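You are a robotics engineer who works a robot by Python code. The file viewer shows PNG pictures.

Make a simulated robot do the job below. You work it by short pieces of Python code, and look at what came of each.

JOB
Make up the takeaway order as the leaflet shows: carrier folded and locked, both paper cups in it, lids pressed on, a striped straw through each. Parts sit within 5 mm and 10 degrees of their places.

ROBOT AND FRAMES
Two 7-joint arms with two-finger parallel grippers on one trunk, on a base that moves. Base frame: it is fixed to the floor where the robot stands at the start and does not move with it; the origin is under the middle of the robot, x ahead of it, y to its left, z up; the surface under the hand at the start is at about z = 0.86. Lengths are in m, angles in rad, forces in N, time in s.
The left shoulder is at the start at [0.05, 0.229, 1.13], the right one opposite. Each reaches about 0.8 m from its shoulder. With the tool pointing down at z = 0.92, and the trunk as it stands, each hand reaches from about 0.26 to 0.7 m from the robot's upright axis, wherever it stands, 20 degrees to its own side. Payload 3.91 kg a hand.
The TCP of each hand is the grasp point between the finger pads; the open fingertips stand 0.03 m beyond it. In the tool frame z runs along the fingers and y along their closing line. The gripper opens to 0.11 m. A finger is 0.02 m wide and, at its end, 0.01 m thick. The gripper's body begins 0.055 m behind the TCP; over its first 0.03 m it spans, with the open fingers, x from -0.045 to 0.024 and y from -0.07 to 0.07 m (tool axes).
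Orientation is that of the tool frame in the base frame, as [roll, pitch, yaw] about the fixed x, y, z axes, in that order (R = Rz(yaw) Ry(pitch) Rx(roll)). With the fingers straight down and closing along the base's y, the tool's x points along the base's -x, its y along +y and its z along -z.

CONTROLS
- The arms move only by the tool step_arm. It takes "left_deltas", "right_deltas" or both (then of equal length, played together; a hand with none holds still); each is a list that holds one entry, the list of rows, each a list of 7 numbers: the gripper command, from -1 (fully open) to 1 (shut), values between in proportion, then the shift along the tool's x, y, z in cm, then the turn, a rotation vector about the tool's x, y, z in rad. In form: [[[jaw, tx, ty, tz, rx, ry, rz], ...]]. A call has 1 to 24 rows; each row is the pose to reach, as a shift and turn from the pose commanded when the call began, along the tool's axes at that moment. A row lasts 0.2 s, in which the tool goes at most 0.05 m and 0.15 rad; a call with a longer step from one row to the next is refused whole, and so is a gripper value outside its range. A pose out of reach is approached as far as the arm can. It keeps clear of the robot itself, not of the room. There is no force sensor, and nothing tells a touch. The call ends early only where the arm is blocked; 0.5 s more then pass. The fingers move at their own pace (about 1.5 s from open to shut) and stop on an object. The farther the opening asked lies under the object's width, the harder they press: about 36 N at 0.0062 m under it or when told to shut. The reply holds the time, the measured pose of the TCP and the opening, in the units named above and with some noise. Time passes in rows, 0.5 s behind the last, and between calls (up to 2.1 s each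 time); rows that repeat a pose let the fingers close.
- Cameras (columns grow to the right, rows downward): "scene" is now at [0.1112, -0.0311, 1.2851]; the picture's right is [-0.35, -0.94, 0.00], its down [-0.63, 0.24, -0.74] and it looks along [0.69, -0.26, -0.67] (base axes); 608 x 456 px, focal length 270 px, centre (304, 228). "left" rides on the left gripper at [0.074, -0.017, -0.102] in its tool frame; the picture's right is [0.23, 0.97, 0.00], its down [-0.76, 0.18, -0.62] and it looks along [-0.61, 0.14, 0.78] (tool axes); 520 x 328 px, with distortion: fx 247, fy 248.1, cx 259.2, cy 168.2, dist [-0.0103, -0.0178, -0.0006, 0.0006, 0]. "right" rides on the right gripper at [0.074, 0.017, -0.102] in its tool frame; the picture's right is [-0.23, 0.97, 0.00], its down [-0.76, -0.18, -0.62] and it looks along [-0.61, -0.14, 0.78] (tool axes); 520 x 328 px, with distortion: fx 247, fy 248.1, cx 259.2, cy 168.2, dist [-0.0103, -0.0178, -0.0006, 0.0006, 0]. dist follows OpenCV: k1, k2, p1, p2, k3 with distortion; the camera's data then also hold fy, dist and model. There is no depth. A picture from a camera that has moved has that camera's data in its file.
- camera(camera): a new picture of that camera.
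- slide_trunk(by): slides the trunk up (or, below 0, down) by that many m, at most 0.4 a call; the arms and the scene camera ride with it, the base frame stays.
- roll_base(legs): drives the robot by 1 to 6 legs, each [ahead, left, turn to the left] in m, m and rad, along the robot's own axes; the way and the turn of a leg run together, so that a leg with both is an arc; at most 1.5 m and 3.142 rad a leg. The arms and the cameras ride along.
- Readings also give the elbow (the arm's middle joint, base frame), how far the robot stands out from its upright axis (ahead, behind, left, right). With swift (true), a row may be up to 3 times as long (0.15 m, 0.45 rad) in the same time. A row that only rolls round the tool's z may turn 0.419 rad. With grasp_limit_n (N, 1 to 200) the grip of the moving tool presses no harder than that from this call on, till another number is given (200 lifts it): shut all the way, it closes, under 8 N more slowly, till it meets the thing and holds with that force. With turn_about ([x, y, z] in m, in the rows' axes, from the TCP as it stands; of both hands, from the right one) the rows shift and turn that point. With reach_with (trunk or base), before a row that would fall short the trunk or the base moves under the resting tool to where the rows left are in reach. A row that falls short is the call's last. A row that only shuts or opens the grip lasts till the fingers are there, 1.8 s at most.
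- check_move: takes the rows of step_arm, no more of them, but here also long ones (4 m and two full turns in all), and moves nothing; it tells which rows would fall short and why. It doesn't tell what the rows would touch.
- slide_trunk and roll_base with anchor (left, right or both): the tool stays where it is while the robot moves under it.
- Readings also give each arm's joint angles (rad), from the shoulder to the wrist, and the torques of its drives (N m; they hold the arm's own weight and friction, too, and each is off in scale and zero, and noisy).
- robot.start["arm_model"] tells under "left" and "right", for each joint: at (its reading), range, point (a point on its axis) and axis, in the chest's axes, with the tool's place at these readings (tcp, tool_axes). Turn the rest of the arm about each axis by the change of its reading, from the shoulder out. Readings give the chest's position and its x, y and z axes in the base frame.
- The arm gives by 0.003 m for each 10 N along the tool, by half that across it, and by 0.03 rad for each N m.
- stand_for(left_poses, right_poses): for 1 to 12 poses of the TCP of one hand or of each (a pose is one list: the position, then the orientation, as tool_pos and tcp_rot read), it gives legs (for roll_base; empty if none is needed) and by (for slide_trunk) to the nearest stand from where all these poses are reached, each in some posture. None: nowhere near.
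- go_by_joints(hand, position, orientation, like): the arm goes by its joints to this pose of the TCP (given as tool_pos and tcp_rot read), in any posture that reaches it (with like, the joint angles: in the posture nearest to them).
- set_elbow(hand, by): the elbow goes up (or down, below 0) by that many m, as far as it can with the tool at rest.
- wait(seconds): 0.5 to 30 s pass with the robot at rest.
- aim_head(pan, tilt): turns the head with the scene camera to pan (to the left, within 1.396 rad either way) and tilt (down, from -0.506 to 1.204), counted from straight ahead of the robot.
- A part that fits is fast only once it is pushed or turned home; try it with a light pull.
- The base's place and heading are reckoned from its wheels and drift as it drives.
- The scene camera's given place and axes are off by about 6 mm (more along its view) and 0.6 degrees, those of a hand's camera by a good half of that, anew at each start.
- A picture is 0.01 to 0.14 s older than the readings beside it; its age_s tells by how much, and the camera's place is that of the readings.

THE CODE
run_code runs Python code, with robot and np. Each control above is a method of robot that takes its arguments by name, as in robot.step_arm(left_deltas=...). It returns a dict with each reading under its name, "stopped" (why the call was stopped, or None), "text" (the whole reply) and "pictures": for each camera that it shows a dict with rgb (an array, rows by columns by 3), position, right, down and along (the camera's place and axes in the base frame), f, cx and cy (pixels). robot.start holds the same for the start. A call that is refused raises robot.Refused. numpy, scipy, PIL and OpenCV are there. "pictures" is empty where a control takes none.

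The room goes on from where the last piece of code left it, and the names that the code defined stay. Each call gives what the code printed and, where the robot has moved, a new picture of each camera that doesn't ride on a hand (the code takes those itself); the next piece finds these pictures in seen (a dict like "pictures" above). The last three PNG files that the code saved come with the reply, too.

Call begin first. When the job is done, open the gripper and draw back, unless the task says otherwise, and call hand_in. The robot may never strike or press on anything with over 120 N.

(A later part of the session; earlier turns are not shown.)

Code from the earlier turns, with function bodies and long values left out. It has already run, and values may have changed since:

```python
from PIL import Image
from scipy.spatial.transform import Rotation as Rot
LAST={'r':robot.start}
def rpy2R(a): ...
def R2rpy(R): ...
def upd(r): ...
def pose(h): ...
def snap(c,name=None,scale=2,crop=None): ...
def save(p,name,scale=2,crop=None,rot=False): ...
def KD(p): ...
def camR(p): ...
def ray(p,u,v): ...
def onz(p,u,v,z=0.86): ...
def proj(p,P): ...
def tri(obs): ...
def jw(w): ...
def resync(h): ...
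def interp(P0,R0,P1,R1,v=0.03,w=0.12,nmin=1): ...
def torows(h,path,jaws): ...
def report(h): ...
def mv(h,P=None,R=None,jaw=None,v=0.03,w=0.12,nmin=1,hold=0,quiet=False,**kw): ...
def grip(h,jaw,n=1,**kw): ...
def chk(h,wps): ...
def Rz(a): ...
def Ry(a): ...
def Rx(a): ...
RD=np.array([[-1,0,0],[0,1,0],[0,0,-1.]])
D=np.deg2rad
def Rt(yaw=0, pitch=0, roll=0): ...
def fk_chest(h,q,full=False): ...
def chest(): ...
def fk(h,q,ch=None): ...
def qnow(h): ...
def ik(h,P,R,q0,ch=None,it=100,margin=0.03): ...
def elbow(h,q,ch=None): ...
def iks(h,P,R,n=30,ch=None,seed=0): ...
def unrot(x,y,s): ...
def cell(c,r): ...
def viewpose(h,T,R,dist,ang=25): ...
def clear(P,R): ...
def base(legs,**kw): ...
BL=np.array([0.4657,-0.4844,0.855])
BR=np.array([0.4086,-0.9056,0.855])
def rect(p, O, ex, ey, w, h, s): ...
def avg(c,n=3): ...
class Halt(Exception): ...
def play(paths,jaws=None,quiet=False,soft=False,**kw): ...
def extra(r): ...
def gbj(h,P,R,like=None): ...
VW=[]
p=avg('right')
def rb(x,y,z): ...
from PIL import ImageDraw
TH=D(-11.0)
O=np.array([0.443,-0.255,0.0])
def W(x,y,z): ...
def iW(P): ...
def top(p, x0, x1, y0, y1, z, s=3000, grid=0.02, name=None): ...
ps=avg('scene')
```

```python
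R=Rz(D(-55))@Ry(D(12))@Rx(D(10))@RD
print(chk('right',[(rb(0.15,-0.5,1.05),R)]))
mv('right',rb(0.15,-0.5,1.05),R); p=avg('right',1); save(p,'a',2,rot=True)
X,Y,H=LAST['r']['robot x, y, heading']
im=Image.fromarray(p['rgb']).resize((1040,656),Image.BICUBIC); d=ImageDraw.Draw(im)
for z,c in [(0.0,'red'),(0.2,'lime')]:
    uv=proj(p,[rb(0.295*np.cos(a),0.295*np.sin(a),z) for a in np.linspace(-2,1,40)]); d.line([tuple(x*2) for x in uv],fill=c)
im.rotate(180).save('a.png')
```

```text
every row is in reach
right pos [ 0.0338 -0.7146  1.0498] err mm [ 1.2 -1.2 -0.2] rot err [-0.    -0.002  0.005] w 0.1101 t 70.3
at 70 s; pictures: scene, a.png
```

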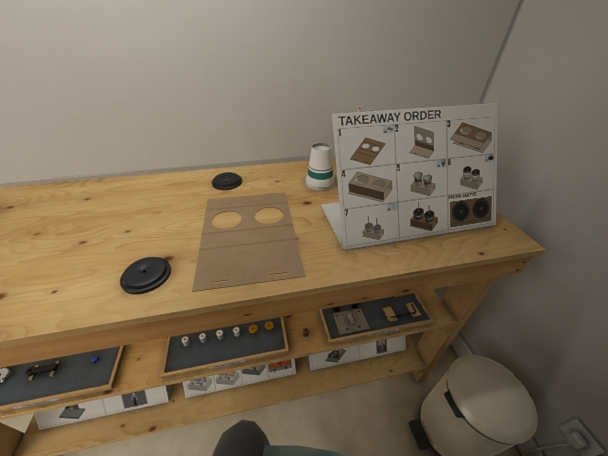

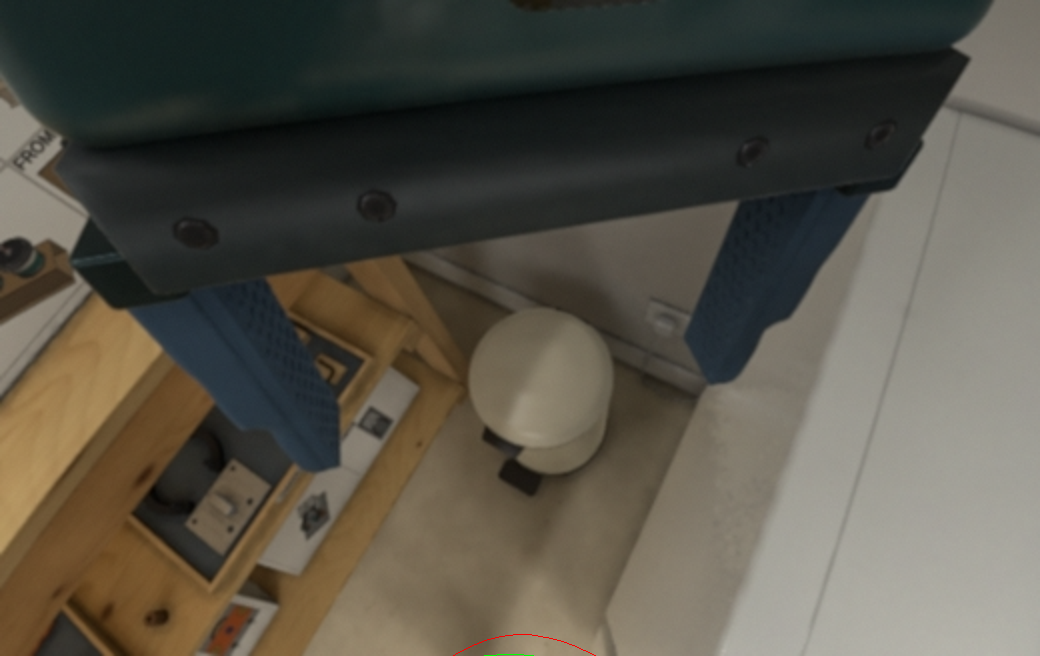

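```python
pA=p
def irb(P):
    X,Y,H=LAST['r']['robot x, y, heading']; return Rz(-H)@(np.array(P)-[X,Y,0])
for n,(x,y) in dict(cabfloor1=(607,610),cabfloor2=(703,388),pedal=(520,478),leg=(463,395)).items(): print(n,irb(onz(pA,*unrot(x,y,2),0.0)))
R=Rz(D(-55))@Ry(D(30))@Rx(D(10))@RD
print(chk('right',[(rb(0.15,-0.45,1.05),R)]))
mv('right',rb(0.15,-0.45,1.05),R); p=avg('right',1); pB=p
im=Image.fromarray(p['rgb']).resize((1040,656),Image.BICUBIC); d=ImageDraw.Draw(im)
for z,c in [(0.0,'red'),(0.2,'lime')]:
    uv=proj(p,[rb(0.295*np.cos(a),0.295*np.sin(a),z) for a in np.linspace(-2.5,0.5,40)]); d.line([tuple(x*2) for x in uv],fill=c)
im.rotate(180).save('a.png')
```

```text
cabfloor1 [ 0.0225 -0.3784  0.    ]
cabfloor2 [ 0.0285 -0.9005  0.    ]
pedal [ 0.3068 -0.5147  0.    ]
leg [ 0.5291 -0.6156  0.    ]
every row is in reach
right pos [ 0.0426 -0.6645  1.048 ] err mm [ 1.6 -0.4 -2. ] rot err [-0.001 -0.002  0.005] w 0.1101 t 71.4
at 71 s; pictures: scene, a.png
```

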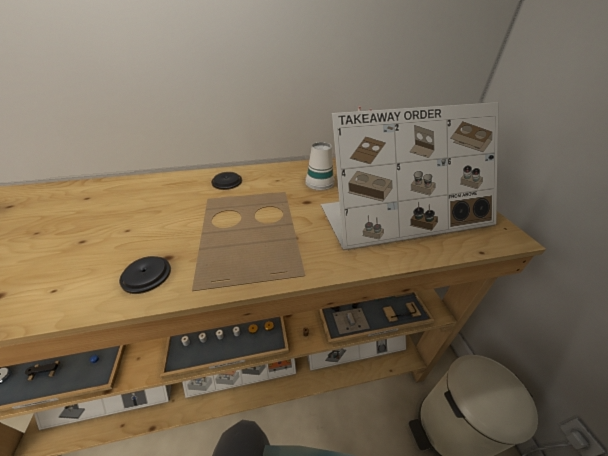

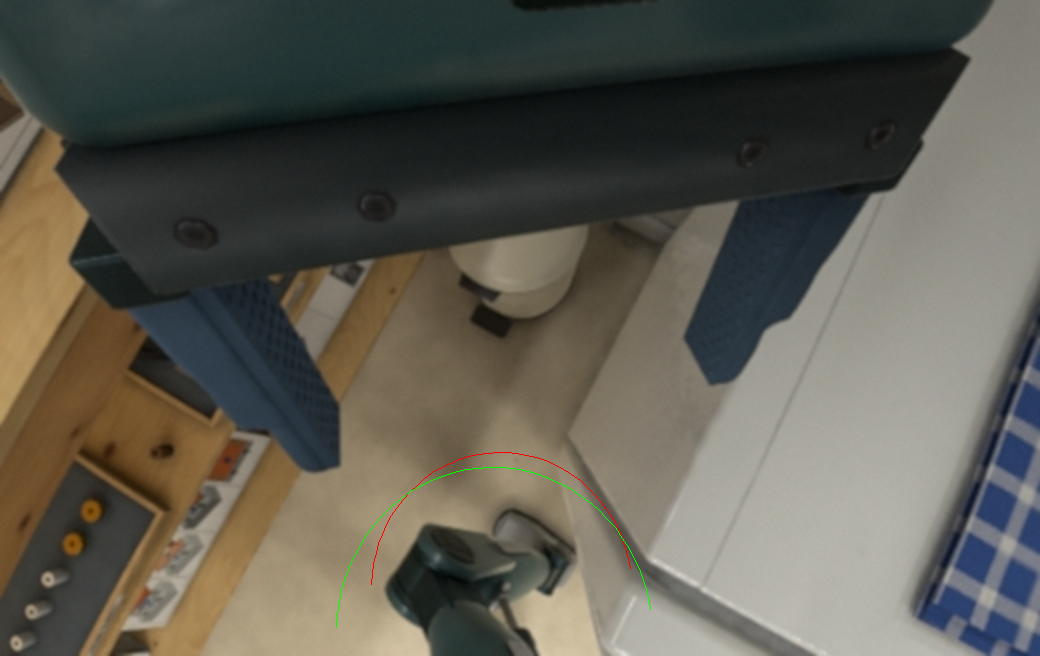

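```python
for z in [0.7,0.8,0.85,0.9]: print(z,irb(onz(pB,*unrot(648,562,2),z)))
print(irb(onz(pB,*unrot(568,437,2),0)))
print('table edge',irb(W(-0.044,0.35,0)),irb(W(-0.025,-0.5,0)),irb(onz(pB,*unrot(423,255,2),0.15)),irb(onz(pB,*unrot(205,650,2),0.15)))
mv('right',rb(0.25,-0.42,1.12),Rt(-50,0))
mv('right',rb(0.30,-0.22,1.12),Rt(-11,0))
mv('left',rb(0.25,0.42,1.12),Rt(30,0))
mv('left',rb(0.30,0.22,1.12),Rt(-11,0))
print(qnow('left'),qnow('right'))
```

```text
0.7 [-0.0223 -0.3473  0.7   ]
0.8 [ 0.0126 -0.3672  0.8   ]
0.85 [ 0.03   -0.3772  0.85  ]
0.9 [ 0.0474 -0.3872  0.9   ]
[ 0.02   -0.3635  0.    ]
table edge [0.4415 0.3718 0.    ] [ 0.441  -0.4784  0.    ] [ 0.485  -0.5593  0.15  ] [0.4729 0.3486 0.15  ]
right pos [ 0.1463 -0.6519  1.1185] err mm [ 1.7 -0.5 -1.5] rot err [ 0.003 -0.005 -0.001] w 0.1101 t 72.9
right pos [ 0.2271 -0.4621  1.1191] err mm [-0.3  0.5 -0.9] rot err [-0.001  0.002  0.003] w 0.1101 t 74.8
left pos [0.2843 0.1774 1.1186] err mm [-1.6  0.7 -1.4] rot err [ 0.001  0.001 -0.001] w 0.1101 t 76.6
left pos [ 0.2988 -0.0267  1.1204] err mm [-2.6  2.2  0.4] rot err [0.003 0.005 0.002] w 0.1101 t 78.5
[-0.164  2.346  0.613  2.236 -0.754  1.363 -2.274] [-0.171  2.351  0.614  2.234 -0.756  1.351 -2.236]
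at 78 s; pictures: scene
```

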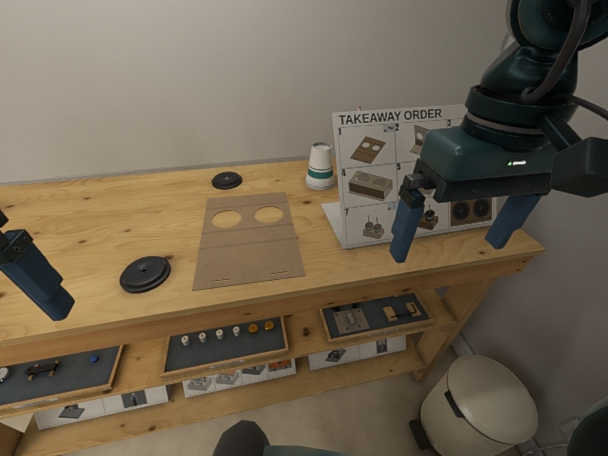

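```python
QA=[1.6,0.7,-1.4,1.8,-1.2,1.6,-2.0]
for h,s in [('left',1),('right',-1)]:
    P=rb(0.38,0.2*s,1.13); q,e=ik(h,P,Rt(-11,15),QA); print(q,e,elbow(h,q))
    q0=qnow(h)
    for t in np.linspace(0,1,6):
        qq=q0+(q-q0)*t; print('  ',irb(fk(h,qq)[0]),irb(elbow(h,qq)))
```

```text
[ 1.9228  0.9387 -1.3398  2.1225 -1.3598  1.7946 -1.947 ] 3.4577803292497717e-05 [0.2781 0.2261 1.2128]
   [0.298  0.2217 1.12  ] [0.1017 0.4425 1.3594]
   [0.3018 0.3042 1.1383] [0.0301 0.5002 1.2908]
   [0.3083 0.3322 1.1209] [0.026  0.5331 1.2007]
   [0.3339 0.3047 1.1034] [0.0854 0.5377 1.14  ]
   [0.3615 0.2481 1.1073] [0.1714 0.5145 1.1436]
   [0.3799 0.2    1.13  ] [0.2341 0.4675 1.2128]
[ 1.9289  0.9289 -1.3492  2.1186 -1.3634  1.7983 -1.9024] 3.384271998533987e-05 [ 0.1207 -0.6938  1.2149]
   [ 0.2991 -0.2206  1.119 ] [ 0.1014 -0.4411  1.3604]
   [ 0.3024 -0.3049  1.1382] [ 0.0283 -0.4993  1.2917]
   [ 0.3083 -0.3334  1.1205] [ 0.0238 -0.5325  1.2008]
   [ 0.3339 -0.3052  1.1027] [ 0.084  -0.5372  1.1398]
   [ 0.3615 -0.2479  1.1068] [ 0.1709 -0.5137  1.1441]
   [ 0.3799 -0.2     1.13  ] [ 0.2337 -0.4658  1.2149]
at 78 s; pictures: none, as the robot has not moved
```

```python
for h,s in [('left',1),('right',-1)]:
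    P=rb(0.38,0.2*s,1.13); q,e=ik(h,P,Rt(-11,15),QA); gbj(h,P,Rt(-11,15),like=q)
base([[0.113,0,0]])
upd(robot.aim_head(pan=0,tilt=0.75))
```

```text
None 
left pos [ 0.377  -0.0608  1.1304] err mm [0.1 1.3 0.4] rot err [-0.003  0.     0.002] w 0.1101 t 82.8
[ 1.909  0.939 -1.321  2.124 -1.36   1.803 -1.943]
None 
right pos [ 0.3089 -0.4569  1.1303] err mm [-0.7 -0.5  0.3] rot err [-0.002 -0.004 -0.   ] w 0.1101 t 87.4
[ 1.948  0.932 -1.37   2.122 -1.36   1.787 -1.902]
None [0.0772, -0.2125, -0.176] [0.0778, -0.2144, 1.14] [0.411, 0.295, 0.532, 0.529]
at 90 s; pictures: scene
```

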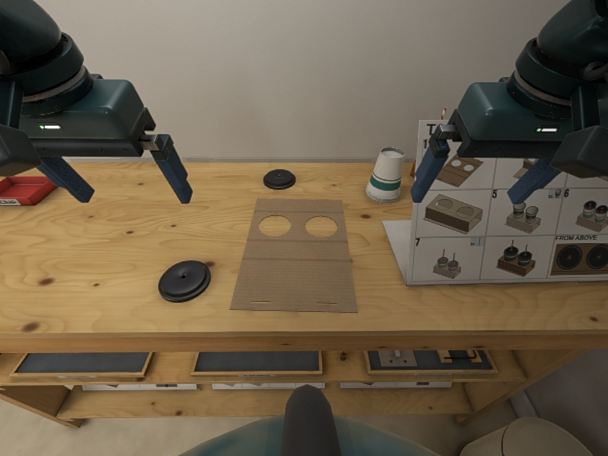

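```python
def RW(yaw=0,pitch=0,roll=0): return Rt(np.rad2deg(TH)+yaw,pitch,roll)
CAL=[]
def grab(h,n=3):
    ps=[];Ps=[];Rs=[]
    for _ in range(n):
        ps.append(snap(h)); P,R=pose(h); Ps.append(P); Rs.append(R)
    p=dict(ps[-1]); p['rgb']=np.mean([q['rgb'] for q in ps],0).round().astype(np.uint8)
    p['position']=np.mean([q['position'] for q in ps],0)
    Rm=Rot.from_matrix([camR(q) for q in ps]).mean().as_matrix(); p['right'],p['down'],p['along']=Rm.T
    p['tool']=(np.mean(Ps,0),Rot.from_matrix(Rs).mean().as_matrix()); p['cam']=h
    return p
views={'left':[(0.05,0.12,1.05,0,0),(0.12,0.10,0.97,0,0),(0.10,0.02,1.0,45,0),(0.14,0.0,1.0,90,0),(0.2,0.06,1.03,140,0),(0.1,0.1,1.08,60,-10),(0.08,0.15,1.0,-15,20),(0.0,0.2,1.12,0,15)],
       'right':[(0.05,-0.05,1.05,0,0),(0.12,-0.02,0.97,0,0),(0.10,0.0,1.0,-45,0),(0.14,0.02,1.0,-90,0),(0.2,-0.02,1.03,-140,0),(0.1,-0.03,1.08,-60,-10),(0.08,-0.06,1.0,15,20),(0.0,-0.2,1.13,0,15)]}
for h in views:
    print(chk(h,[(W(x,y,z),RW(a,b)) for x,y,z,a,b in views[h]]))
```

```text
every row is in reach
every row is in reach
at 90 s; pictures: scene
```

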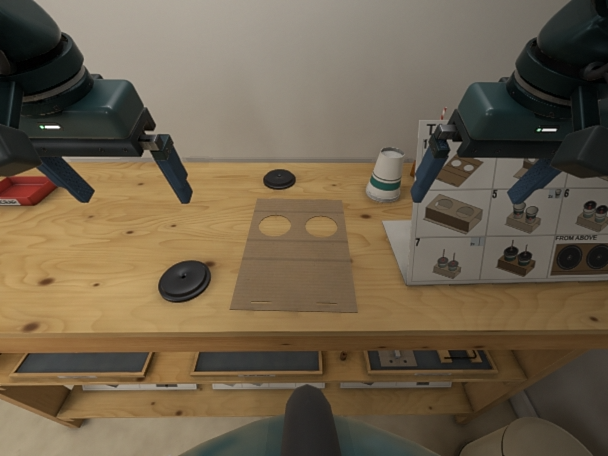

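```python
for h in views:
    for x,y,z,a,b in views[h]:
        mv(h,W(x,y,z),RW(a,b),hold=2,quiet=True); CAL.append(grab(h))
    print(h,qnow(h))
ims=[np.rot90(p['rgb'],2) for p in CAL]
Image.fromarray(np.vstack([np.hstack(ims[i:i+4]) for i in range(0,16,4)])).resize((1560,984)).save('a.png')
```

```text
left [ 1.824  1.021 -1.257  2.187 -1.388  1.817 -1.979]
right [ 1.967  0.88  -1.372  2.176 -1.326  1.77  -1.792]
at 124 s; pictures: scene, a.png
```

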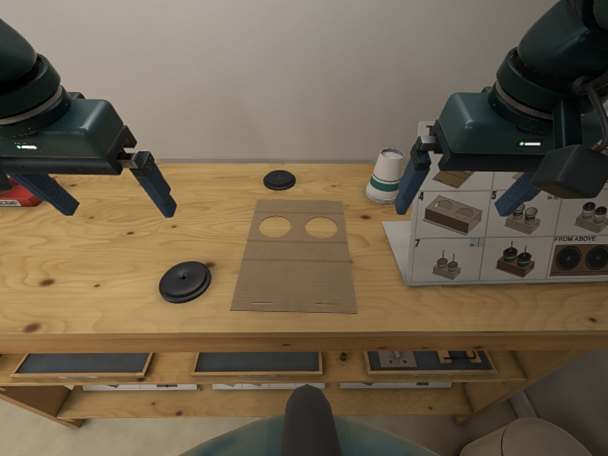

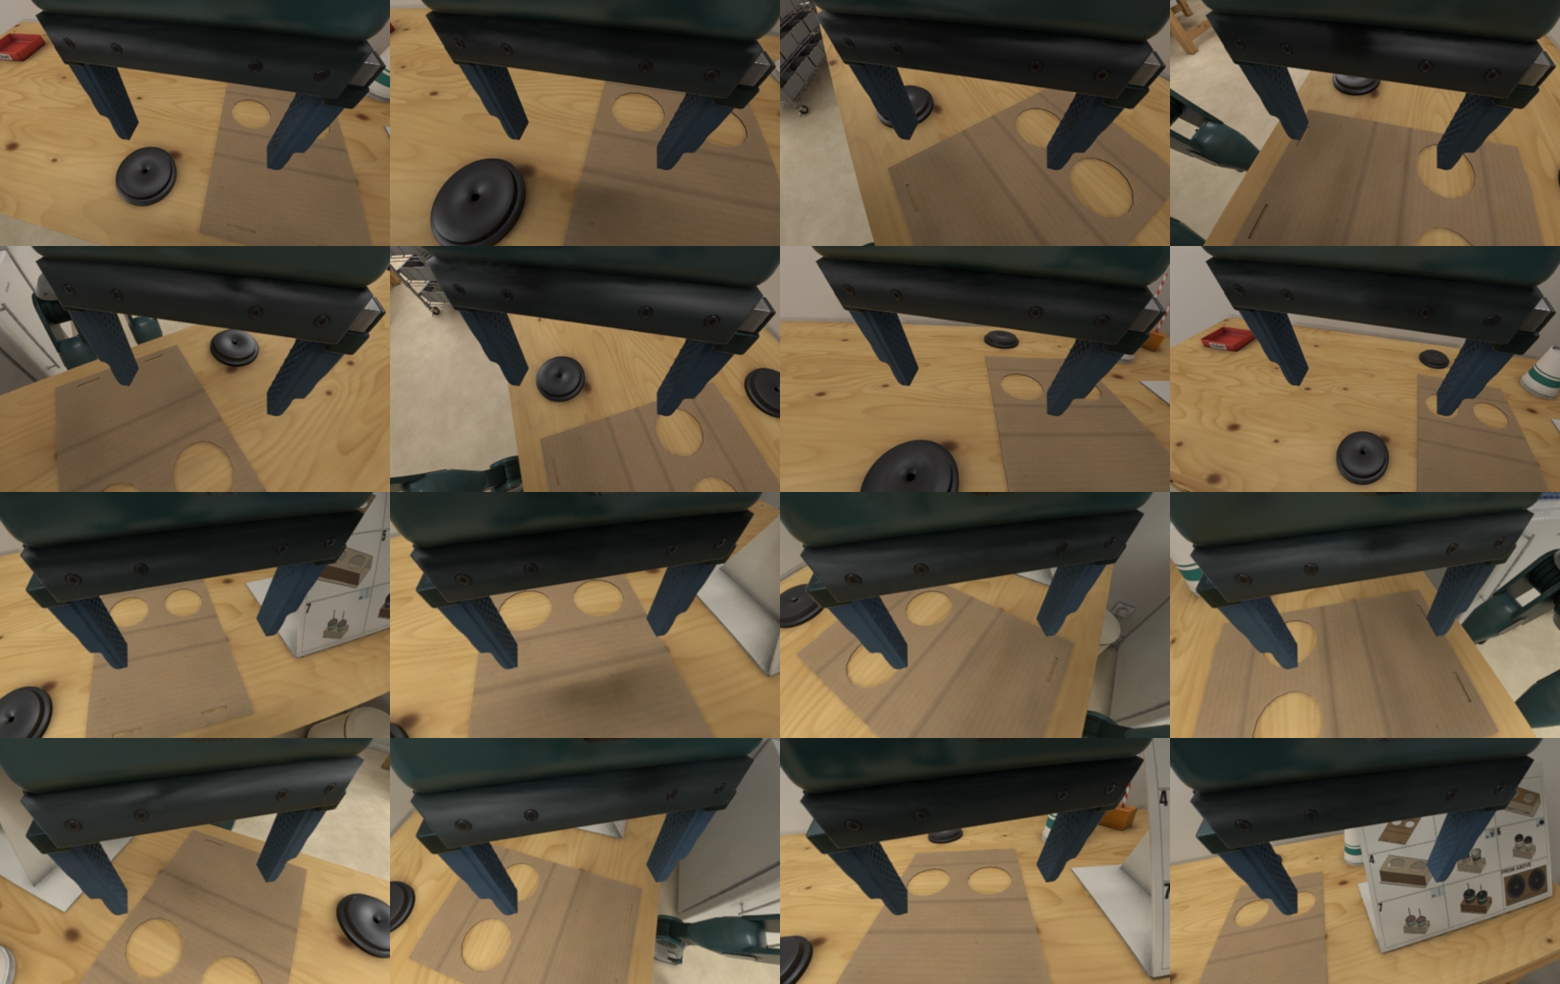

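```python
from scipy.optimize import least_squares
from scipy.ndimage import map_coordinates, gaussian_filter, binary_dilation, gaussian_filter1d
for pan,tilt in [(0,0.75),(0.3,0.85),(-0.3,0.6)]:
    upd(robot.aim_head(pan=pan,tilt=tilt)); p=avg('scene'); p['cam']='scene'; CAL.append(p)
upd(robot.aim_head(pan=0,tilt=0.75))
MASK={}
for h in ['left','right']:
    a=np.array([p['rgb'][...,0] for p in CAL if p['cam']==h]); MASK[h]=binary_dilation(a.max(0)<85,iterations=7)
MASK['scene']=np.zeros((456,608),bool)
OFF={c:np.zeros(6) for c in ['left','right','scene']}
def cor(p,off=None):
    if p.get('cor'): return p
    o=OFF[p['cam']] if off is None else off
    R=camR(p); U,_,Vt=np.linalg.svd(R); R=U@Vt
    q=dict(p); q['position']=np.array(p['position'])+R@o[:3]; R=R@Rot.from_rotvec(o[3:]).as_matrix(); q['right'],q['down'],q['along']=R.T; q['cor']=True; return q
# model: x0,y0,th,z,halfw,L,c1,c2,c3,hx,hy,hr
m0=np.array([0.007,-0.008,0,0.858,0.115,0.334,0.120,0.176,0.280,0.228,0.0555,0.038]); THK=0.0015
def samples(m):
    hw,L,c1,c2,c3,hx,hy,hr=m[4:]; S=[]
    for t in np.linspace(0.03,0.97,24):
        S+=[(t*L,hw,0,1,0),(t*L,-hw,0,-1,0)]
    for t in np.linspace(-0.92,0.92,16):
        S+=[(0,t*hw,-1,0,0),(c1,t*hw,1,0,1),(c2,t*hw,1,0,1),(c3,t*hw,1,0,1)]
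    for t in [-0.92,-0.85,-0.1,0,0.1,0.85,0.92]: S.append((L,t*hw,1,0,0))
    for a in np.linspace(0,2*np.pi,20,endpoint=False):
        for s in [1,-1]: S.append((hx+hr*np.cos(a),s*hy+hr*np.sin(a),-np.cos(a),-np.sin(a),0))
    S=np.array(S); Rm=Rz(TH+m[2])
    P=W(m[0],m[1],m[3])+np.c_[S[:,:2],np.zeros(len(S))]@Rm.T; N=np.c_[S[:,2:4],np.zeros(len(S))]@Rm.T
    return P,N,S[:,4]
def lift(P,N,K,p):
    up=(((np.array(p['position'])-P)*N).sum(1)<0)|(K==1); P=P.copy(); P[up,2]+=THK; return P
def measure(p,m,rng):
    q=cor(p); P,N,K=samples(m); P=lift(P,N,K,q); T=np.cross(N,[0,0,1])
    uv=proj(q,P); t=proj(q,P+T*1e-3)-uv; n=np.c_[t[:,1],-t[:,0]]; n/=np.linalg.norm(n,axis=1)[:,None]
    n*=np.sign(((proj(q,P+N*1e-3)-uv)*n).sum(1))[:,None]; t=np.c_[-n[:,1],n[:,0]]
    im=p['rgb'].astype(float); ch=(im[...,0]+im[...,1]-2*im[...,2]); g=im.mean(2); H,Wd=g.shape
    s=np.arange(-rng-3,rng+3.01,0.25); out=[]
    for i in range(len(P)):
        if ((P[i]-q['position'])@q['along'])<0.05: continue
        pts=uv[i]+s[:,None,None]*n[i]+np.arange(-3,4)[None,:,None]*t[i]
        if pts.min()<2 or pts[...,0].max()>Wd-3 or pts[...,1].max()>H-3: continue
        if MASK[p['cam']][pts[...,1].astype(int),pts[...,0].astype(int)].any(): continue
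        gg=map_coordinates(g,[pts[...,1],pts[...,0]],order=1).mean(1)
        if gg.min()<55: continue
        if K[i]==0:
            pr=map_coordinates(im[...,1],[pts[...,1],pts[...,0]],order=1).mean(1)*0+map_coordinates(ch,[pts[...,1],pts[...,0]],order=1).mean(1); d=gaussian_filter1d(pr,4,order=1)*4; thr=4
        else: d=gaussian_filter1d(gg,7,order=2)*16; thr=0.4
        d=d[12:-12]; k=d.argmax()
        if d[k]<thr or k in (0,len(d)-1): continue
        out.append((i,*(uv[i]+s[12+k]*n[i]),*n[i]))
    return np.array(out)
m=m0.copy(); cams=['left','right','scene']
for rng in [12,5,3]:
    M=[measure(p,m,rng if p['cam']!='scene' else min(rng,7)) for p in CAL]
    def res(x,per=False):
        P,N,K=samples(x[:12]); R=[]
        for p,o in zip(CAL,M):
            k=cams.index(p['cam']); q=cor(p,x[12+6*k:18+6*k]); i=o[:,0].astype(int)
            R.append(((proj(q,lift(P[i],N[i],K[i],p))-o[:,1:3])*o[:,3:5]).sum(1))
        if per: return R
        pr=x[12:]/np.r_[[0.003]*3,[0.006]*3,[0.003]*3,[0.006]*3,[0.006]*3,[0.01]*3]
        return np.r_[np.concatenate(R),pr*2]
    s=least_squares(res,np.r_[m,OFF['left'],OFF['right'],OFF['scene']],loss='soft_l1',f_scale=0.7,x_scale=0.001)
    m=s.x[:12]
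    for k,c in enumerate(cams): OFF[c]=s.x[12+6*k:18+6*k]
    print(m,OFF); print([(len(r),round(float(np.median(np.abs(r))),2)) for r in res(s.x,True)])
```

```text
[ 0.0095 -0.0069 -0.0015  0.8533  0.1152  0.3354  0.1201  0.1765  0.279
  0.2282  0.0559  0.0375] {'left': array([-0.0003, -0.0075,  0.0019, -0.0025,  0.0095,  0.0042]), 'right': array([ 0.0028, -0.0041,  0.0036, -0.0098,  0.0005,  0.0003]), 'scene': array([-0.0004, -0.0018,  0.0044,  0.0037,  0.0077, -0.0061])}
[(72, 0.12), (66, 0.46), (88, 0.5), (72, 0.31), (81, 0.29), (63, 0.6), (84, 0.49), (92, 1.06), (72, 0.55), (63, 0.21), (82, 0.21), (75, 0.39), (91, 0.21), (98, 0.21), (116, 0.27), (89, 0.23), (159, 0.16), (157, 0.17), (158, 0.17)]
[ 0.0096 -0.0068 -0.002   0.8534  0.1151  0.3352  0.1201  0.1764  0.2797
  0.2282  0.056   0.0377] {'left': array([-0.0004, -0.0073,  0.0022, -0.0018,  0.0097,  0.0043]), 'right': array([ 0.003 , -0.004 ,  0.0036, -0.0091,  0.    ,  0.0006]), 'scene': array([-0.0011, -0.0015,  0.0044,  0.0044,  0.0087, -0.0065])}
[(77, 0.1), (67, 0.56), (95, 0.49), (78, 0.26), (85, 0.26), (70, 0.6), (87, 0.51), (97, 0.83), (80, 0.52), (64, 0.22), (88, 0.22), (84, 0.42), (98, 0.17), (105, 0.24), (116, 0.24), (95, 0.26), (159, 0.21), (159, 0.15), (159, 0.1)]
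[ 0.0096 -0.0067 -0.0022  0.8533  0.1151  0.3351  0.12    0.1764  0.2799
  0.2282  0.056   0.0377] {'left': array([-0.0005, -0.0072,  0.0022, -0.0013,  0.0097,  0.0046]), 'right': array([ 0.003 , -0.004 ,  0.0036, -0.0091, -0.0001,  0.0007]), 'scene': array([-0.0013, -0.0026,  0.0046,  0.0022,  0.0091, -0.0065])}
[(88, 0.15), (70, 0.54), (95, 0.52), (79, 0.25), (86, 0.27), (70, 0.67), (89, 0.52), (97, 0.74), (84, 0.49), (65, 0.24), (89, 0.24), (84, 0.48), (101, 0.24), (106, 0.24), (120, 0.25), (99, 0.25), (155, 0.17), (155, 0.18), (155, 0.12)]
at 129 s; pictures: scene
```

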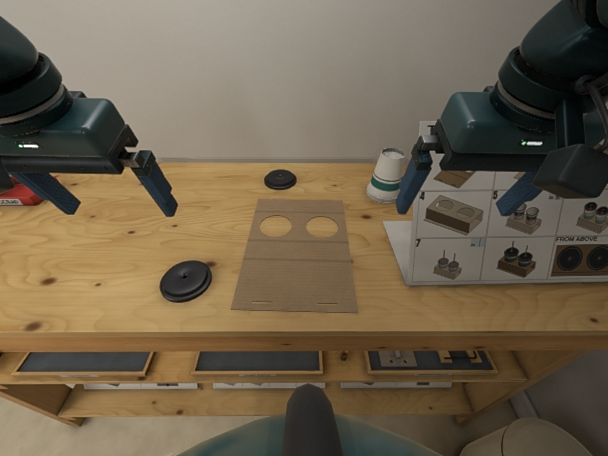

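```python
def mark(p,pts,crop,s=8,cols=None):
    im=Image.fromarray(p['rgb']).crop(crop); im=im.resize((im.width*s,im.height*s),Image.BICUBIC); d=ImageDraw.Draw(im)
    for k,uvs in enumerate(pts):
        for u,v in uvs:
            x=(u+0.5-crop[0])*s;y=(v+0.5-crop[1])*s; c=(cols or ['red','lime','cyan','yellow'])[k]; d.ellipse([x-3,y-3,x+3,y+3],fill=c)
    return im
for h,i,nm in [('left',0,'a'),('right',9,'b')]:
    p=dict(CAL[i]); P,R=p['tool']
    p['rgb']=np.clip(255*(np.mean([q['rgb'] for q in CAL if q['cam']==h],0)/255)**0.6,0,255).astype(np.uint8)
    pts=[P+R@np.array([x,s*y,0.03]) for x in [-0.01,0.01] for y in [0.055,0.065] for s in [1,-1]]
    mark(p,[proj(p,pts),proj(cor(p),pts)],(110,70,410,200),5).save(nm+'.png')
```

```text
at 129 s; pictures: a.png, b.png
```

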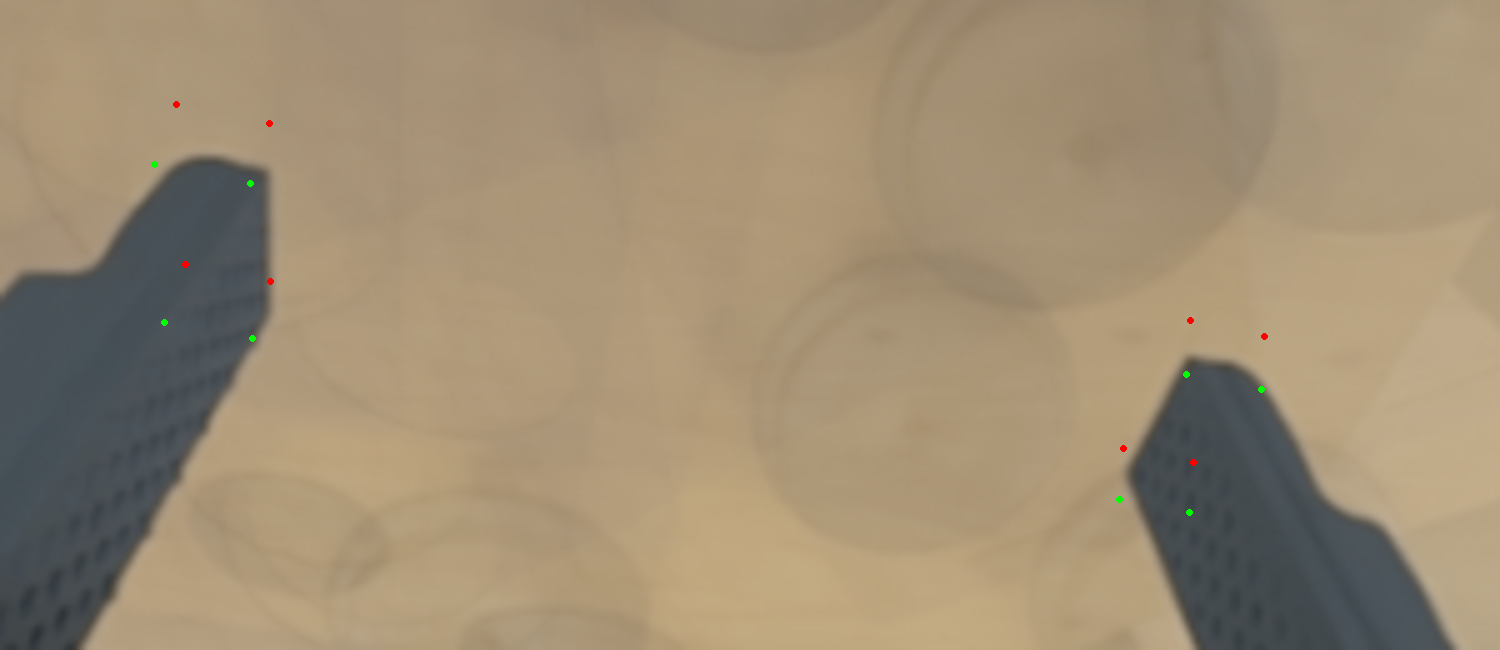

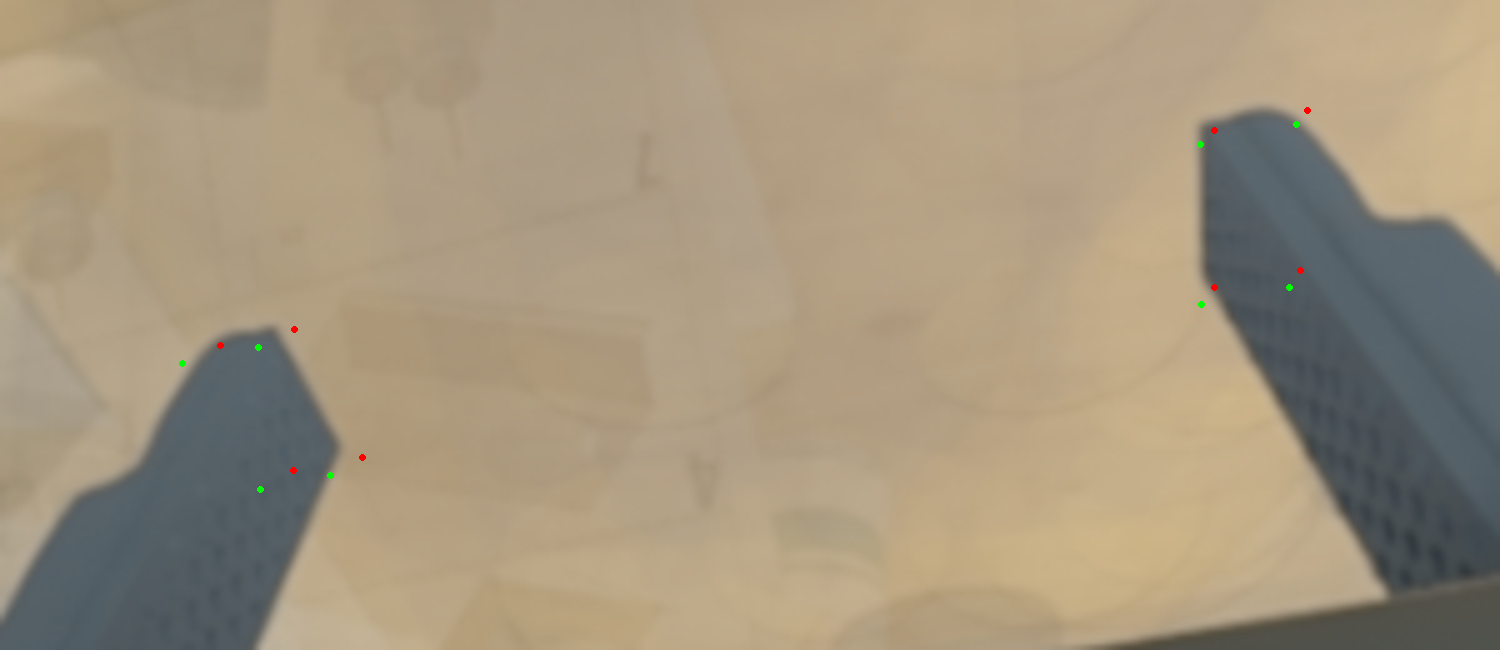

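```python
FO={'left':[(268,171),(269,316),(1187,357),(1127,474)],'right':[(275,327),(340,446),(1201,125),(1203,273)]}
FO={h:np.array(v)/5+[110,70]-0.5 for h,v in FO.items()}
def res2(x,per=False):
    r=res(x[:30]); out=[]
    for h,i in [('left',0),('right',9)]:
        k=cams.index(h); p=CAL[i]; P,R=p['tool']; q=cor(p,x[12+6*k:18+6*k])
        pts=[P+R@np.array([a*x[30],s*0.055,0.03]) for s in [-1,1] for a in [1,-1]]
        out.append((proj(q,pts)-FO[h]).ravel())
    if per: return out
    return np.r_[r,np.concatenate(out*6)]
s=least_squares(res2,np.r_[m,OFF['left'],OFF['right'],OFF['scene'],0.0095],loss='soft_l1',f_scale=0.7,x_scale=0.001)
m=s.x[:12]
for k,c in enumerate(cams): OFF[c]=s.x[12+6*k:18+6*k]
print(m,OFF,s.x[30]); print([(len(r),round(float(np.median(np.abs(r))),2)) for r in res(s.x[:30],True)]); print(res2(s.x,True))
# light touch with the left hand on bare table
mv('left',W(0.2,0.18,1.0),RW(0,0),jaw=jw(0.03),quiet=True)
mv('left',W(0.18,0.18,0.90),RW(0,0),quiet=True)
for z in [0.894,0.891,0.889,0.887,0.885,0.883]:
    mv('left',W(0.18,0.18,z),hold=1,quiet=True); print(z,pose('left')[0],LAST['r']['left_joint torques'])
mv('left',W(0.18,0.18,0.93),quiet=True)
```

```text
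[ 0.0096 -0.0066 -0.0039  0.8567  0.1151  0.3351  0.12    0.1763  0.2798
  0.2281  0.0559  0.0377] {'left': array([-0.0013, -0.0044, -0.0004,  0.0004,  0.0108,  0.0069]), 'right': array([ 0.0021, -0.0004,  0.0016, -0.0048,  0.0017,  0.0028]), 'scene': array([-0.0018, -0.0047,  0.0027,  0.0028,  0.0104, -0.005 ])} 0.009373813544999764
[(88, 0.19), (70, 0.54), (95, 0.68), (79, 0.25), (86, 0.48), (70, 0.38), (89, 1.26), (97, 0.3), (84, 0.49), (65, 0.43), (89, 0.21), (84, 0.51), (101, 0.24), (106, 0.46), (120, 0.57), (99, 0.45), (155, 0.15), (155, 0.16), (155, 0.12)]
[array([-0.6504,  0.2527, -0.6021,  0.1551, -1.1153,  0.4134, -1.4904,
        0.4779]), array([-0.5613,  0.651 , -0.3079,  0.9819, -0.5397,  0.4849, -0.6303,
        0.7366])]
0.894 [ 0.6554 -0.1135  0.8918] [10.56, 0.46, 4.64, 0.42, -0.01, -0.05, 0.1]
0.891 [ 0.655  -0.1131  0.8899] [10.55, 0.18, 4.66, 0.2, -0.03, -0.08, 0.12]
0.889 [ 0.6549 -0.1133  0.8895] [9.39, -0.3, 4.15, 0.58, 0.37, -0.33, 0.14]
0.887 [ 0.6549 -0.1133  0.8895] [7.98, -0.02, 3.05, -0.16, -0.05, -0.71, 0.13]
0.885 [ 0.6549 -0.1133  0.8895] [7.16, -0.09, 2.11, -0.08, 0.04, -0.66, 0.15]
0.883 [ 0.6549 -0.1133  0.8895] [5.99, -0.97, 1.51, 0.24, 0.34, -1.3, 0.15]
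at 136 s; pictures: scene
```

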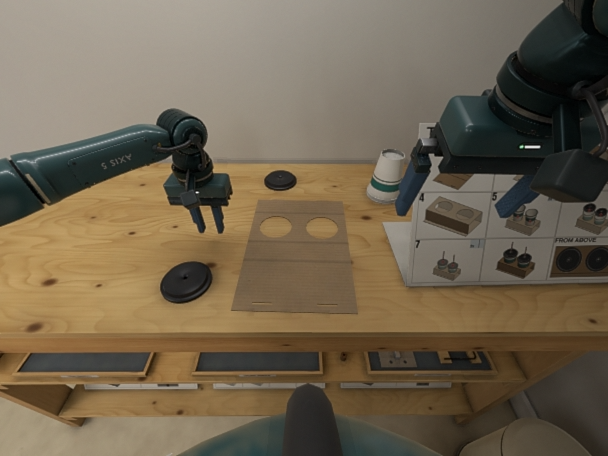

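```python
ZT=0.8895; ZS=0.858
mv('left',W(0.1,0.22,1.05),RW(0,10),quiet=True)
wp=[(W(0.1,-0.08,1.08),RW(0,25)),(W(0.29,-0.05,0.95),RW(0,25)),(W(0.26,-0.12,0.98),RW(-30,45)),(W(0.3,-0.10,1.10),RW(-40,50))]
print(chk('right',wp))
V2=[]
for P,R in wp:
    mv('right',P,R,hold=2); V2.append(cor(grab('right')))
save(V2[1],'a',2.5,rot=True);save(V2[2],'b',2.5,rot=True);save(V2[3],'c',2.5,rot=True)
```

```text
every row is in reach
right pos [ 0.5286 -0.3513  1.0805] err mm [2.7 1.3 0.5] rot err [-0.     0.001 -0.002] w 0.1101 t 139.1
right pos [ 0.7187 -0.3594  0.9479] err mm [ 0.6  0.  -2.1] rot err [ 0.001  0.001 -0.001] w 0.1101 t 141.5
right pos [ 0.6772 -0.4215  0.9812] err mm [1.9 0.9 1.2] rot err [ 0.002 -0.005 -0.004] w 0.1101 t 143.3
right pos [ 0.7211 -0.409   1.0993] err mm [ 2.7  1.4 -0.7] rot err [-0.001  0.002 -0.004] w 0.1101 t 144.7
at 145 s; pictures: scene, a.png, b.png, c.png
```

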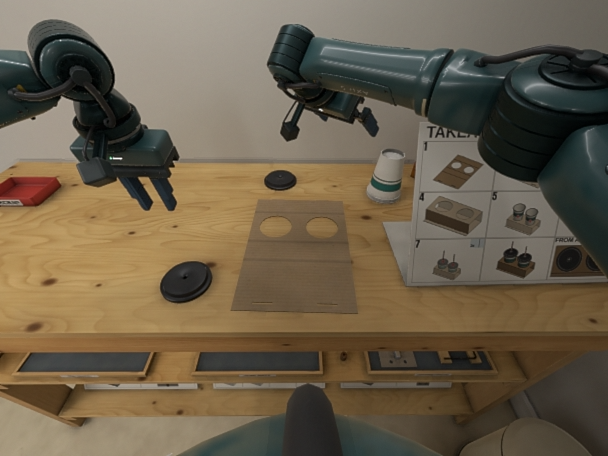

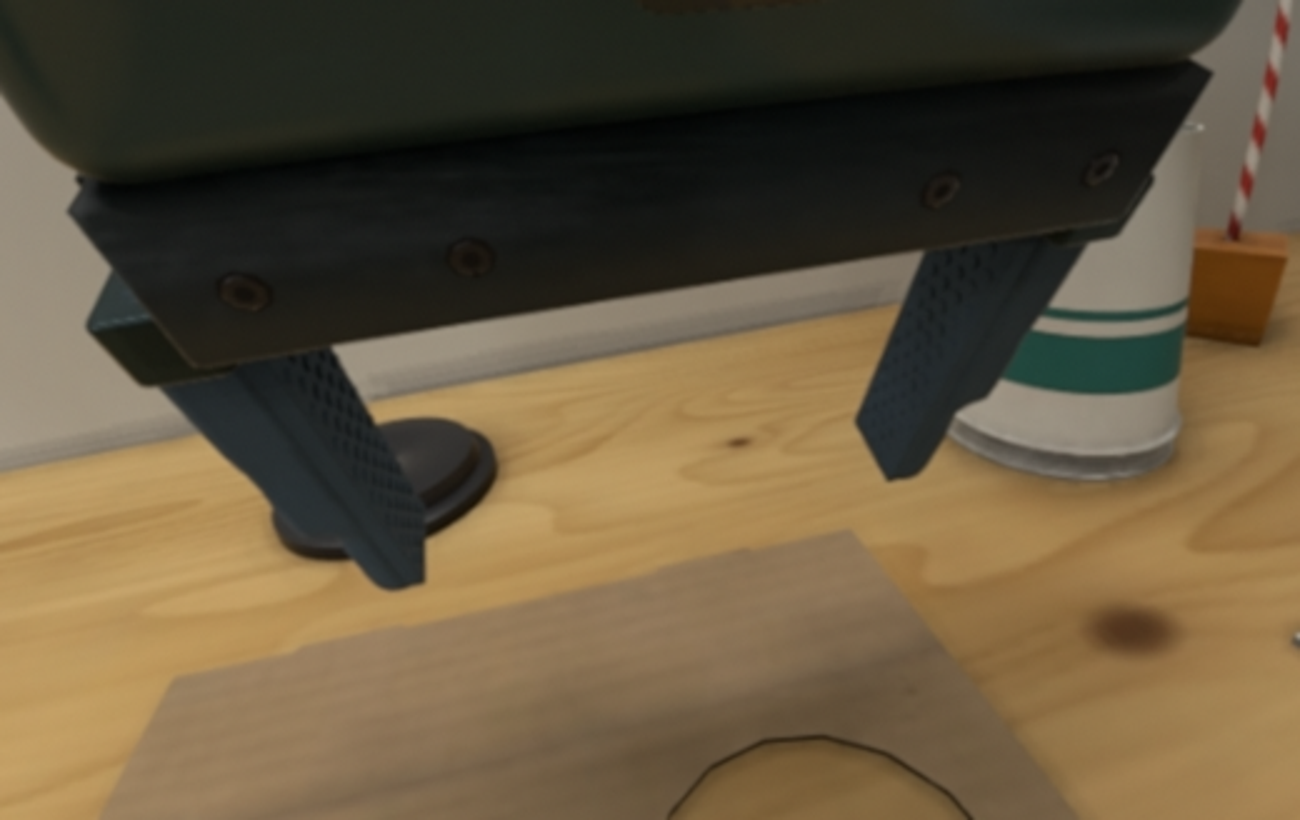

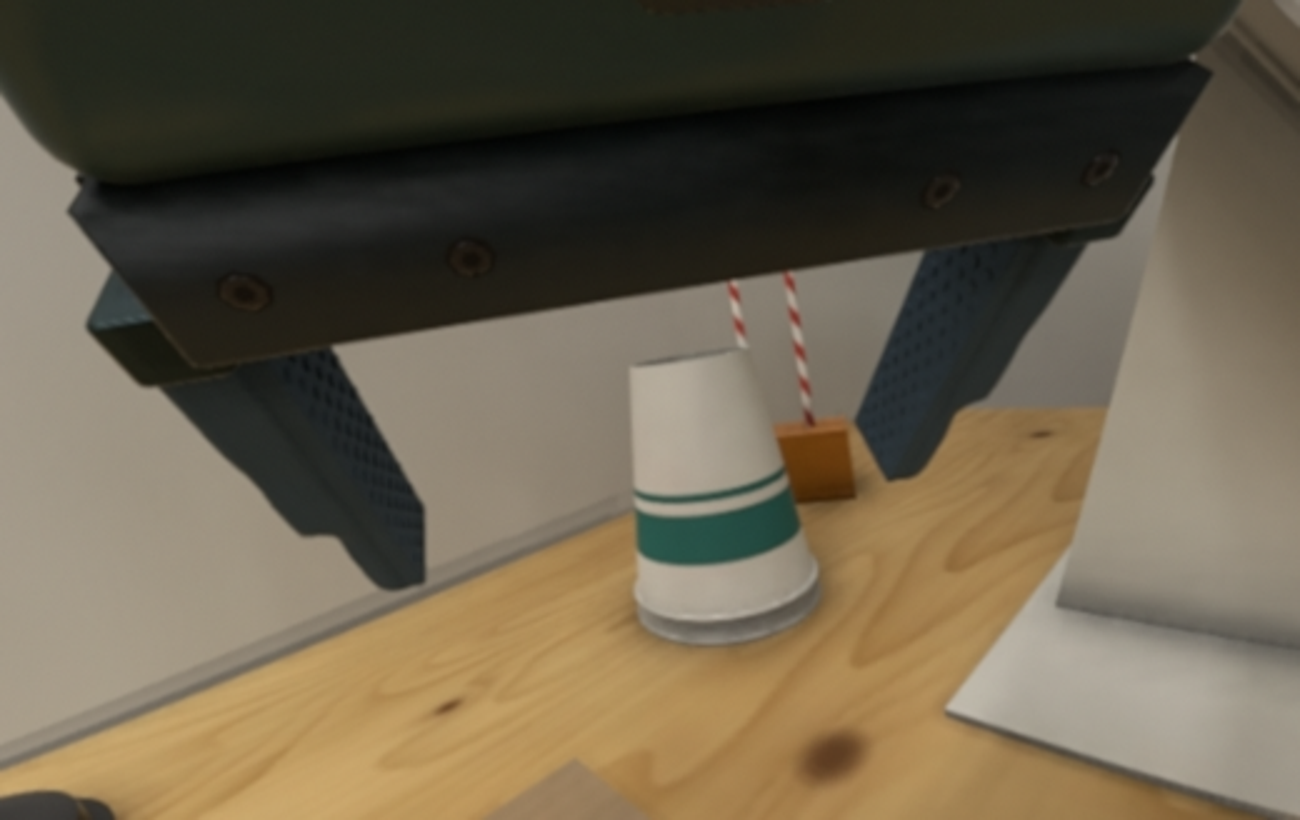

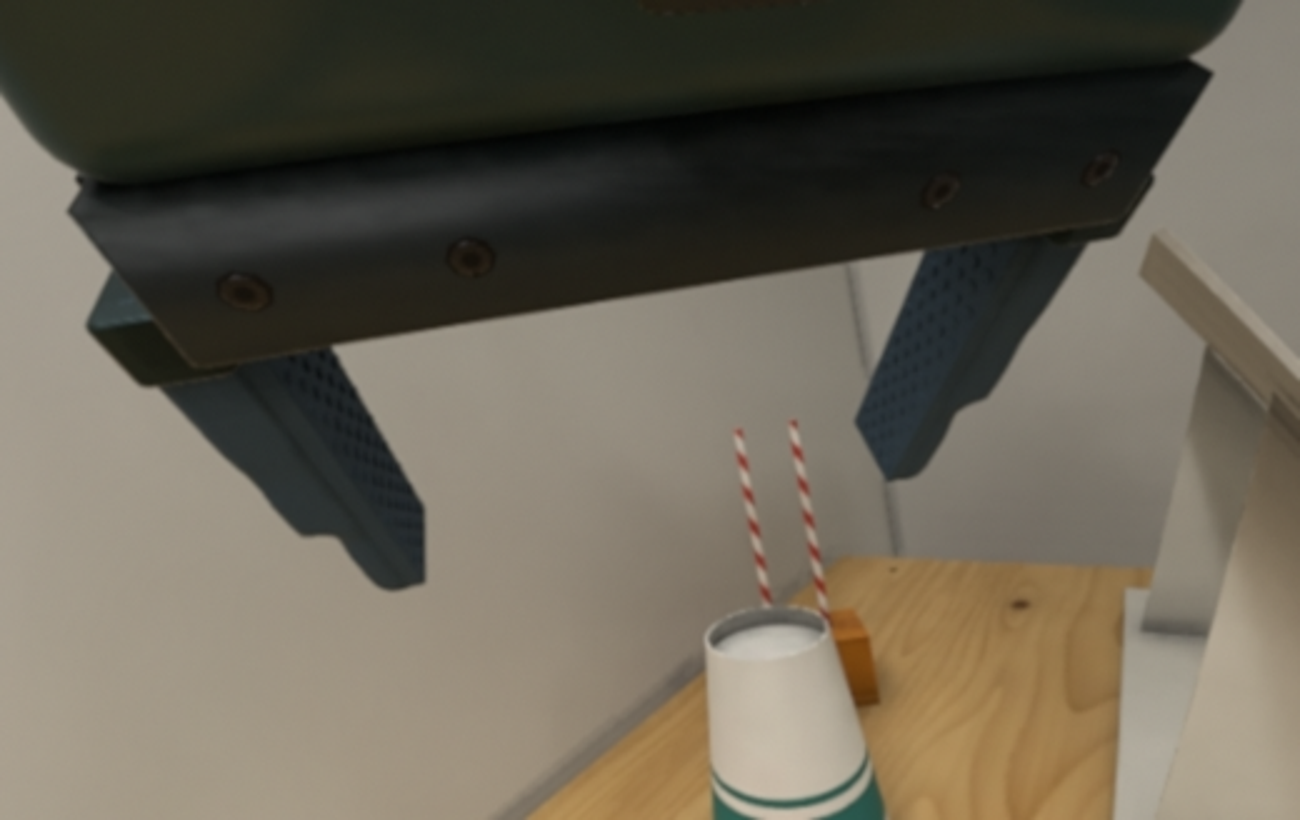

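```python
def U(x,y): return unrot(x,y,2.5)
mv('right',W(0.1,-0.08,1.08),RW(0,25),quiet=True)
mv('right',W(0.0,-0.2,1.13),RW(0,15),quiet=True)
ps=cor(CAL[16])
o,d=ray(V2[3],*U(794,421)); 
X,e=tri([(V2[3],*U(828,622)),(V2[2],*U(810,423)),(V2[1],*U(1234,239))]); print('straw R base',iW(X),e)
X,e=tri([(V2[3],*U(879,702)),(V2[2],*U(856,497)),(V2[1],*U(1261,346))]); print('block corner',iW(X),e)
X,e=tri([(V2[3],*U(767,633)),(V2[2],*U(688,357)),(ps,392,152)]); print('cup top',iW(X),e)
X,e=tri([(V2[3],*U(794,421)),(ps,444.5,107)]); print('straw top?',iW(X),e)
X,e=tri([(V2[3],*U(738,430)),(ps,444.5,107)]); print('straw top?',iW(X),e)
print('leaflet TL',iW([0.618,-0.508,1.117]),iW(BL),iW(BR))
for q,pts in [(V2[2],[(639,620),(680,640),(720,643),(780,633),(820,598)]),(V2[1],[(955,440),(1020,468),(1100,480),(1160,468)])]:
    print([iW(onz(q,*U(*x),ZS+0.001))[:2] for x in pts])
top(V2[1],0.27,0.5,-0.3,0.14,ZS,2800,0.02,'a')
for h in ['left','right']: print(iW(fk_chest(h,qnow(h),True)[2][1]@chest()[1].T+chest()[0]))
```

```text
straw R base [ 0.4423 -0.4027  0.9088] [array([ 0.9, -1. ]), array([-1. , -0.3]), array([-0.7,  1.7])]
block corner [ 0.4091 -0.3974  0.8586] [array([ 0.5, -0.6]), array([-0.7, -0.2]), array([-0.2,  1. ])]
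cup top [ 0.3824 -0.2392  0.9816] [array([ 0.8, -0.3]), array([-0.4,  0.7]), array([0. , 0.3])]
straw top? [ 0.4119 -0.3462  1.0741] [array([2.5, 4.4]), array([-0.4,  3.7])]
straw top? [ 0.4698 -0.3727  1.0621] [array([0.3, 0.5]), array([-0. ,  0.5])]
leaflet TL [ 0.2201 -0.215   1.117 ] [ 0.0661 -0.2209  0.855 ] [ 0.0904 -0.6452  0.855 ]
[array([ 0.4069, -0.2005]), array([ 0.3751, -0.1991]), array([ 0.3578, -0.2073]), array([ 0.3411, -0.2277]), array([ 0.3452, -0.2628])]
[array([ 0.3834, -0.1933]), array([ 0.3564, -0.2032]), array([ 0.3396, -0.2243]), array([ 0.3382, -0.2507])]
[-0.3188  0.2003  1.1454]
[-0.3088 -0.2576  1.1455]
at 148 s; pictures: scene, a.png
```

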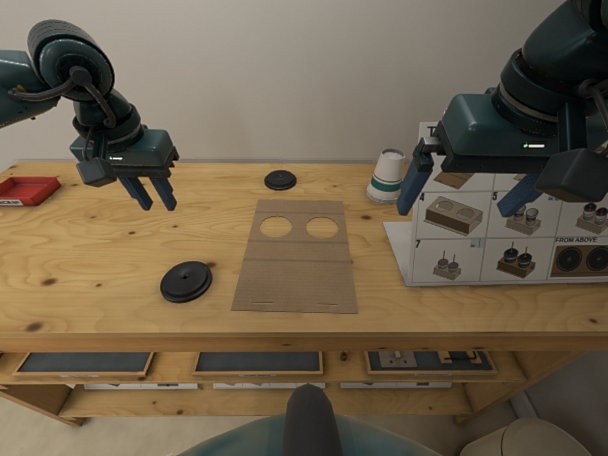

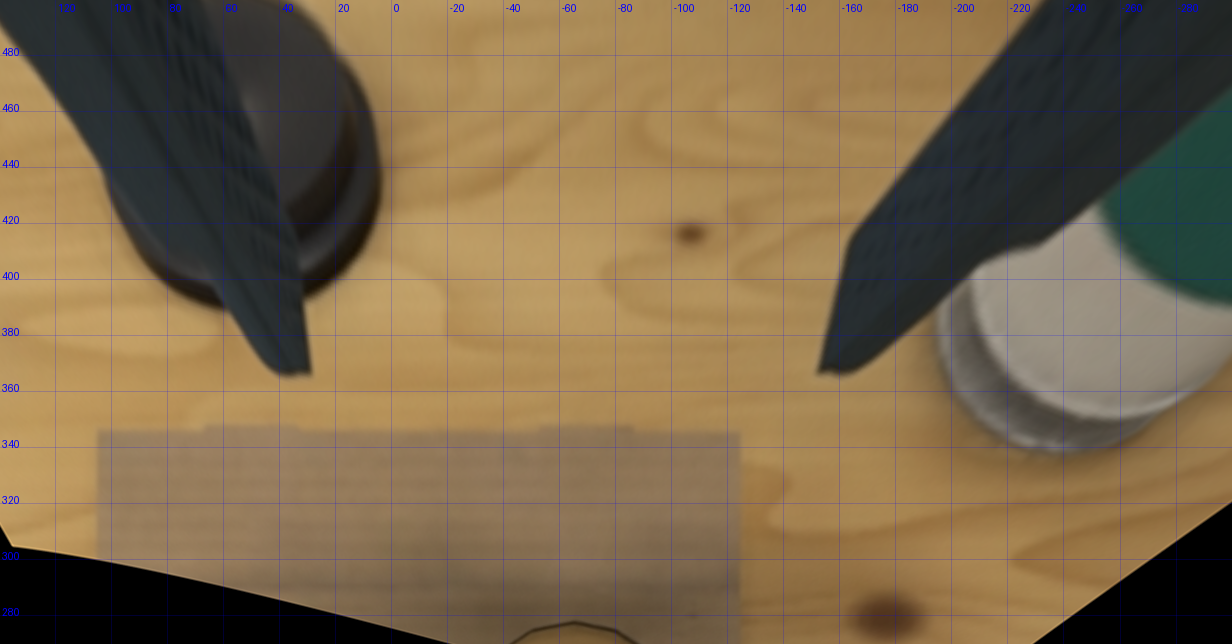

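```python
CO=np.array([0.0096,-0.0066]); CT=-0.003
def C(x,y,z): return W(CO[0],CO[1],z)+Rz(TH+CT)@np.array([x,y,0])
def iC(P): return Rz(-TH-CT)@(np.array(P)-W(CO[0],CO[1],0))
def RC(yaw=0,pitch=0,roll=0): return RW(yaw+np.rad2deg(CT),pitch,roll)
def rotC(a): return Rz(TH+CT)@Ry(-D(a))@Rz(-TH-CT)
def about(P,R,A,Q): return A+Q@(P-A),Q@R
H1=C(0.120,0,0.8605)
Pg,Rg=C(0.228,0.1037,ZT),RC(0,0,180)
mv('right',C(0.0,-0.1,1.02),RC(0,5),jaw=jw(0.05),quiet=True)
wp=[(C(0.15,0.15,1.0),RC(90,0)),(C(0.2,0.104,0.97),RC(179,0)),(Pg,Rg)]+[about(Pg,Rg,H1,rotC(a)) for a in range(10,111,10)]
print(chk('left',wp))
print(chk('right',[(C(0.045,-0.07,ZT),RC(0,0))]))
```

```text
left hand would fall short: row 11, 12, 13, 14 (row 11: joint 3, 5 at its end (1 is at the shoulder); short by 0.017 m and 0.209 rad; another posture of the arm reaches the last pose; with reach_with the robot looks for a place from which the rows are in reach)
every row is in reach
at 150 s; pictures: scene
```

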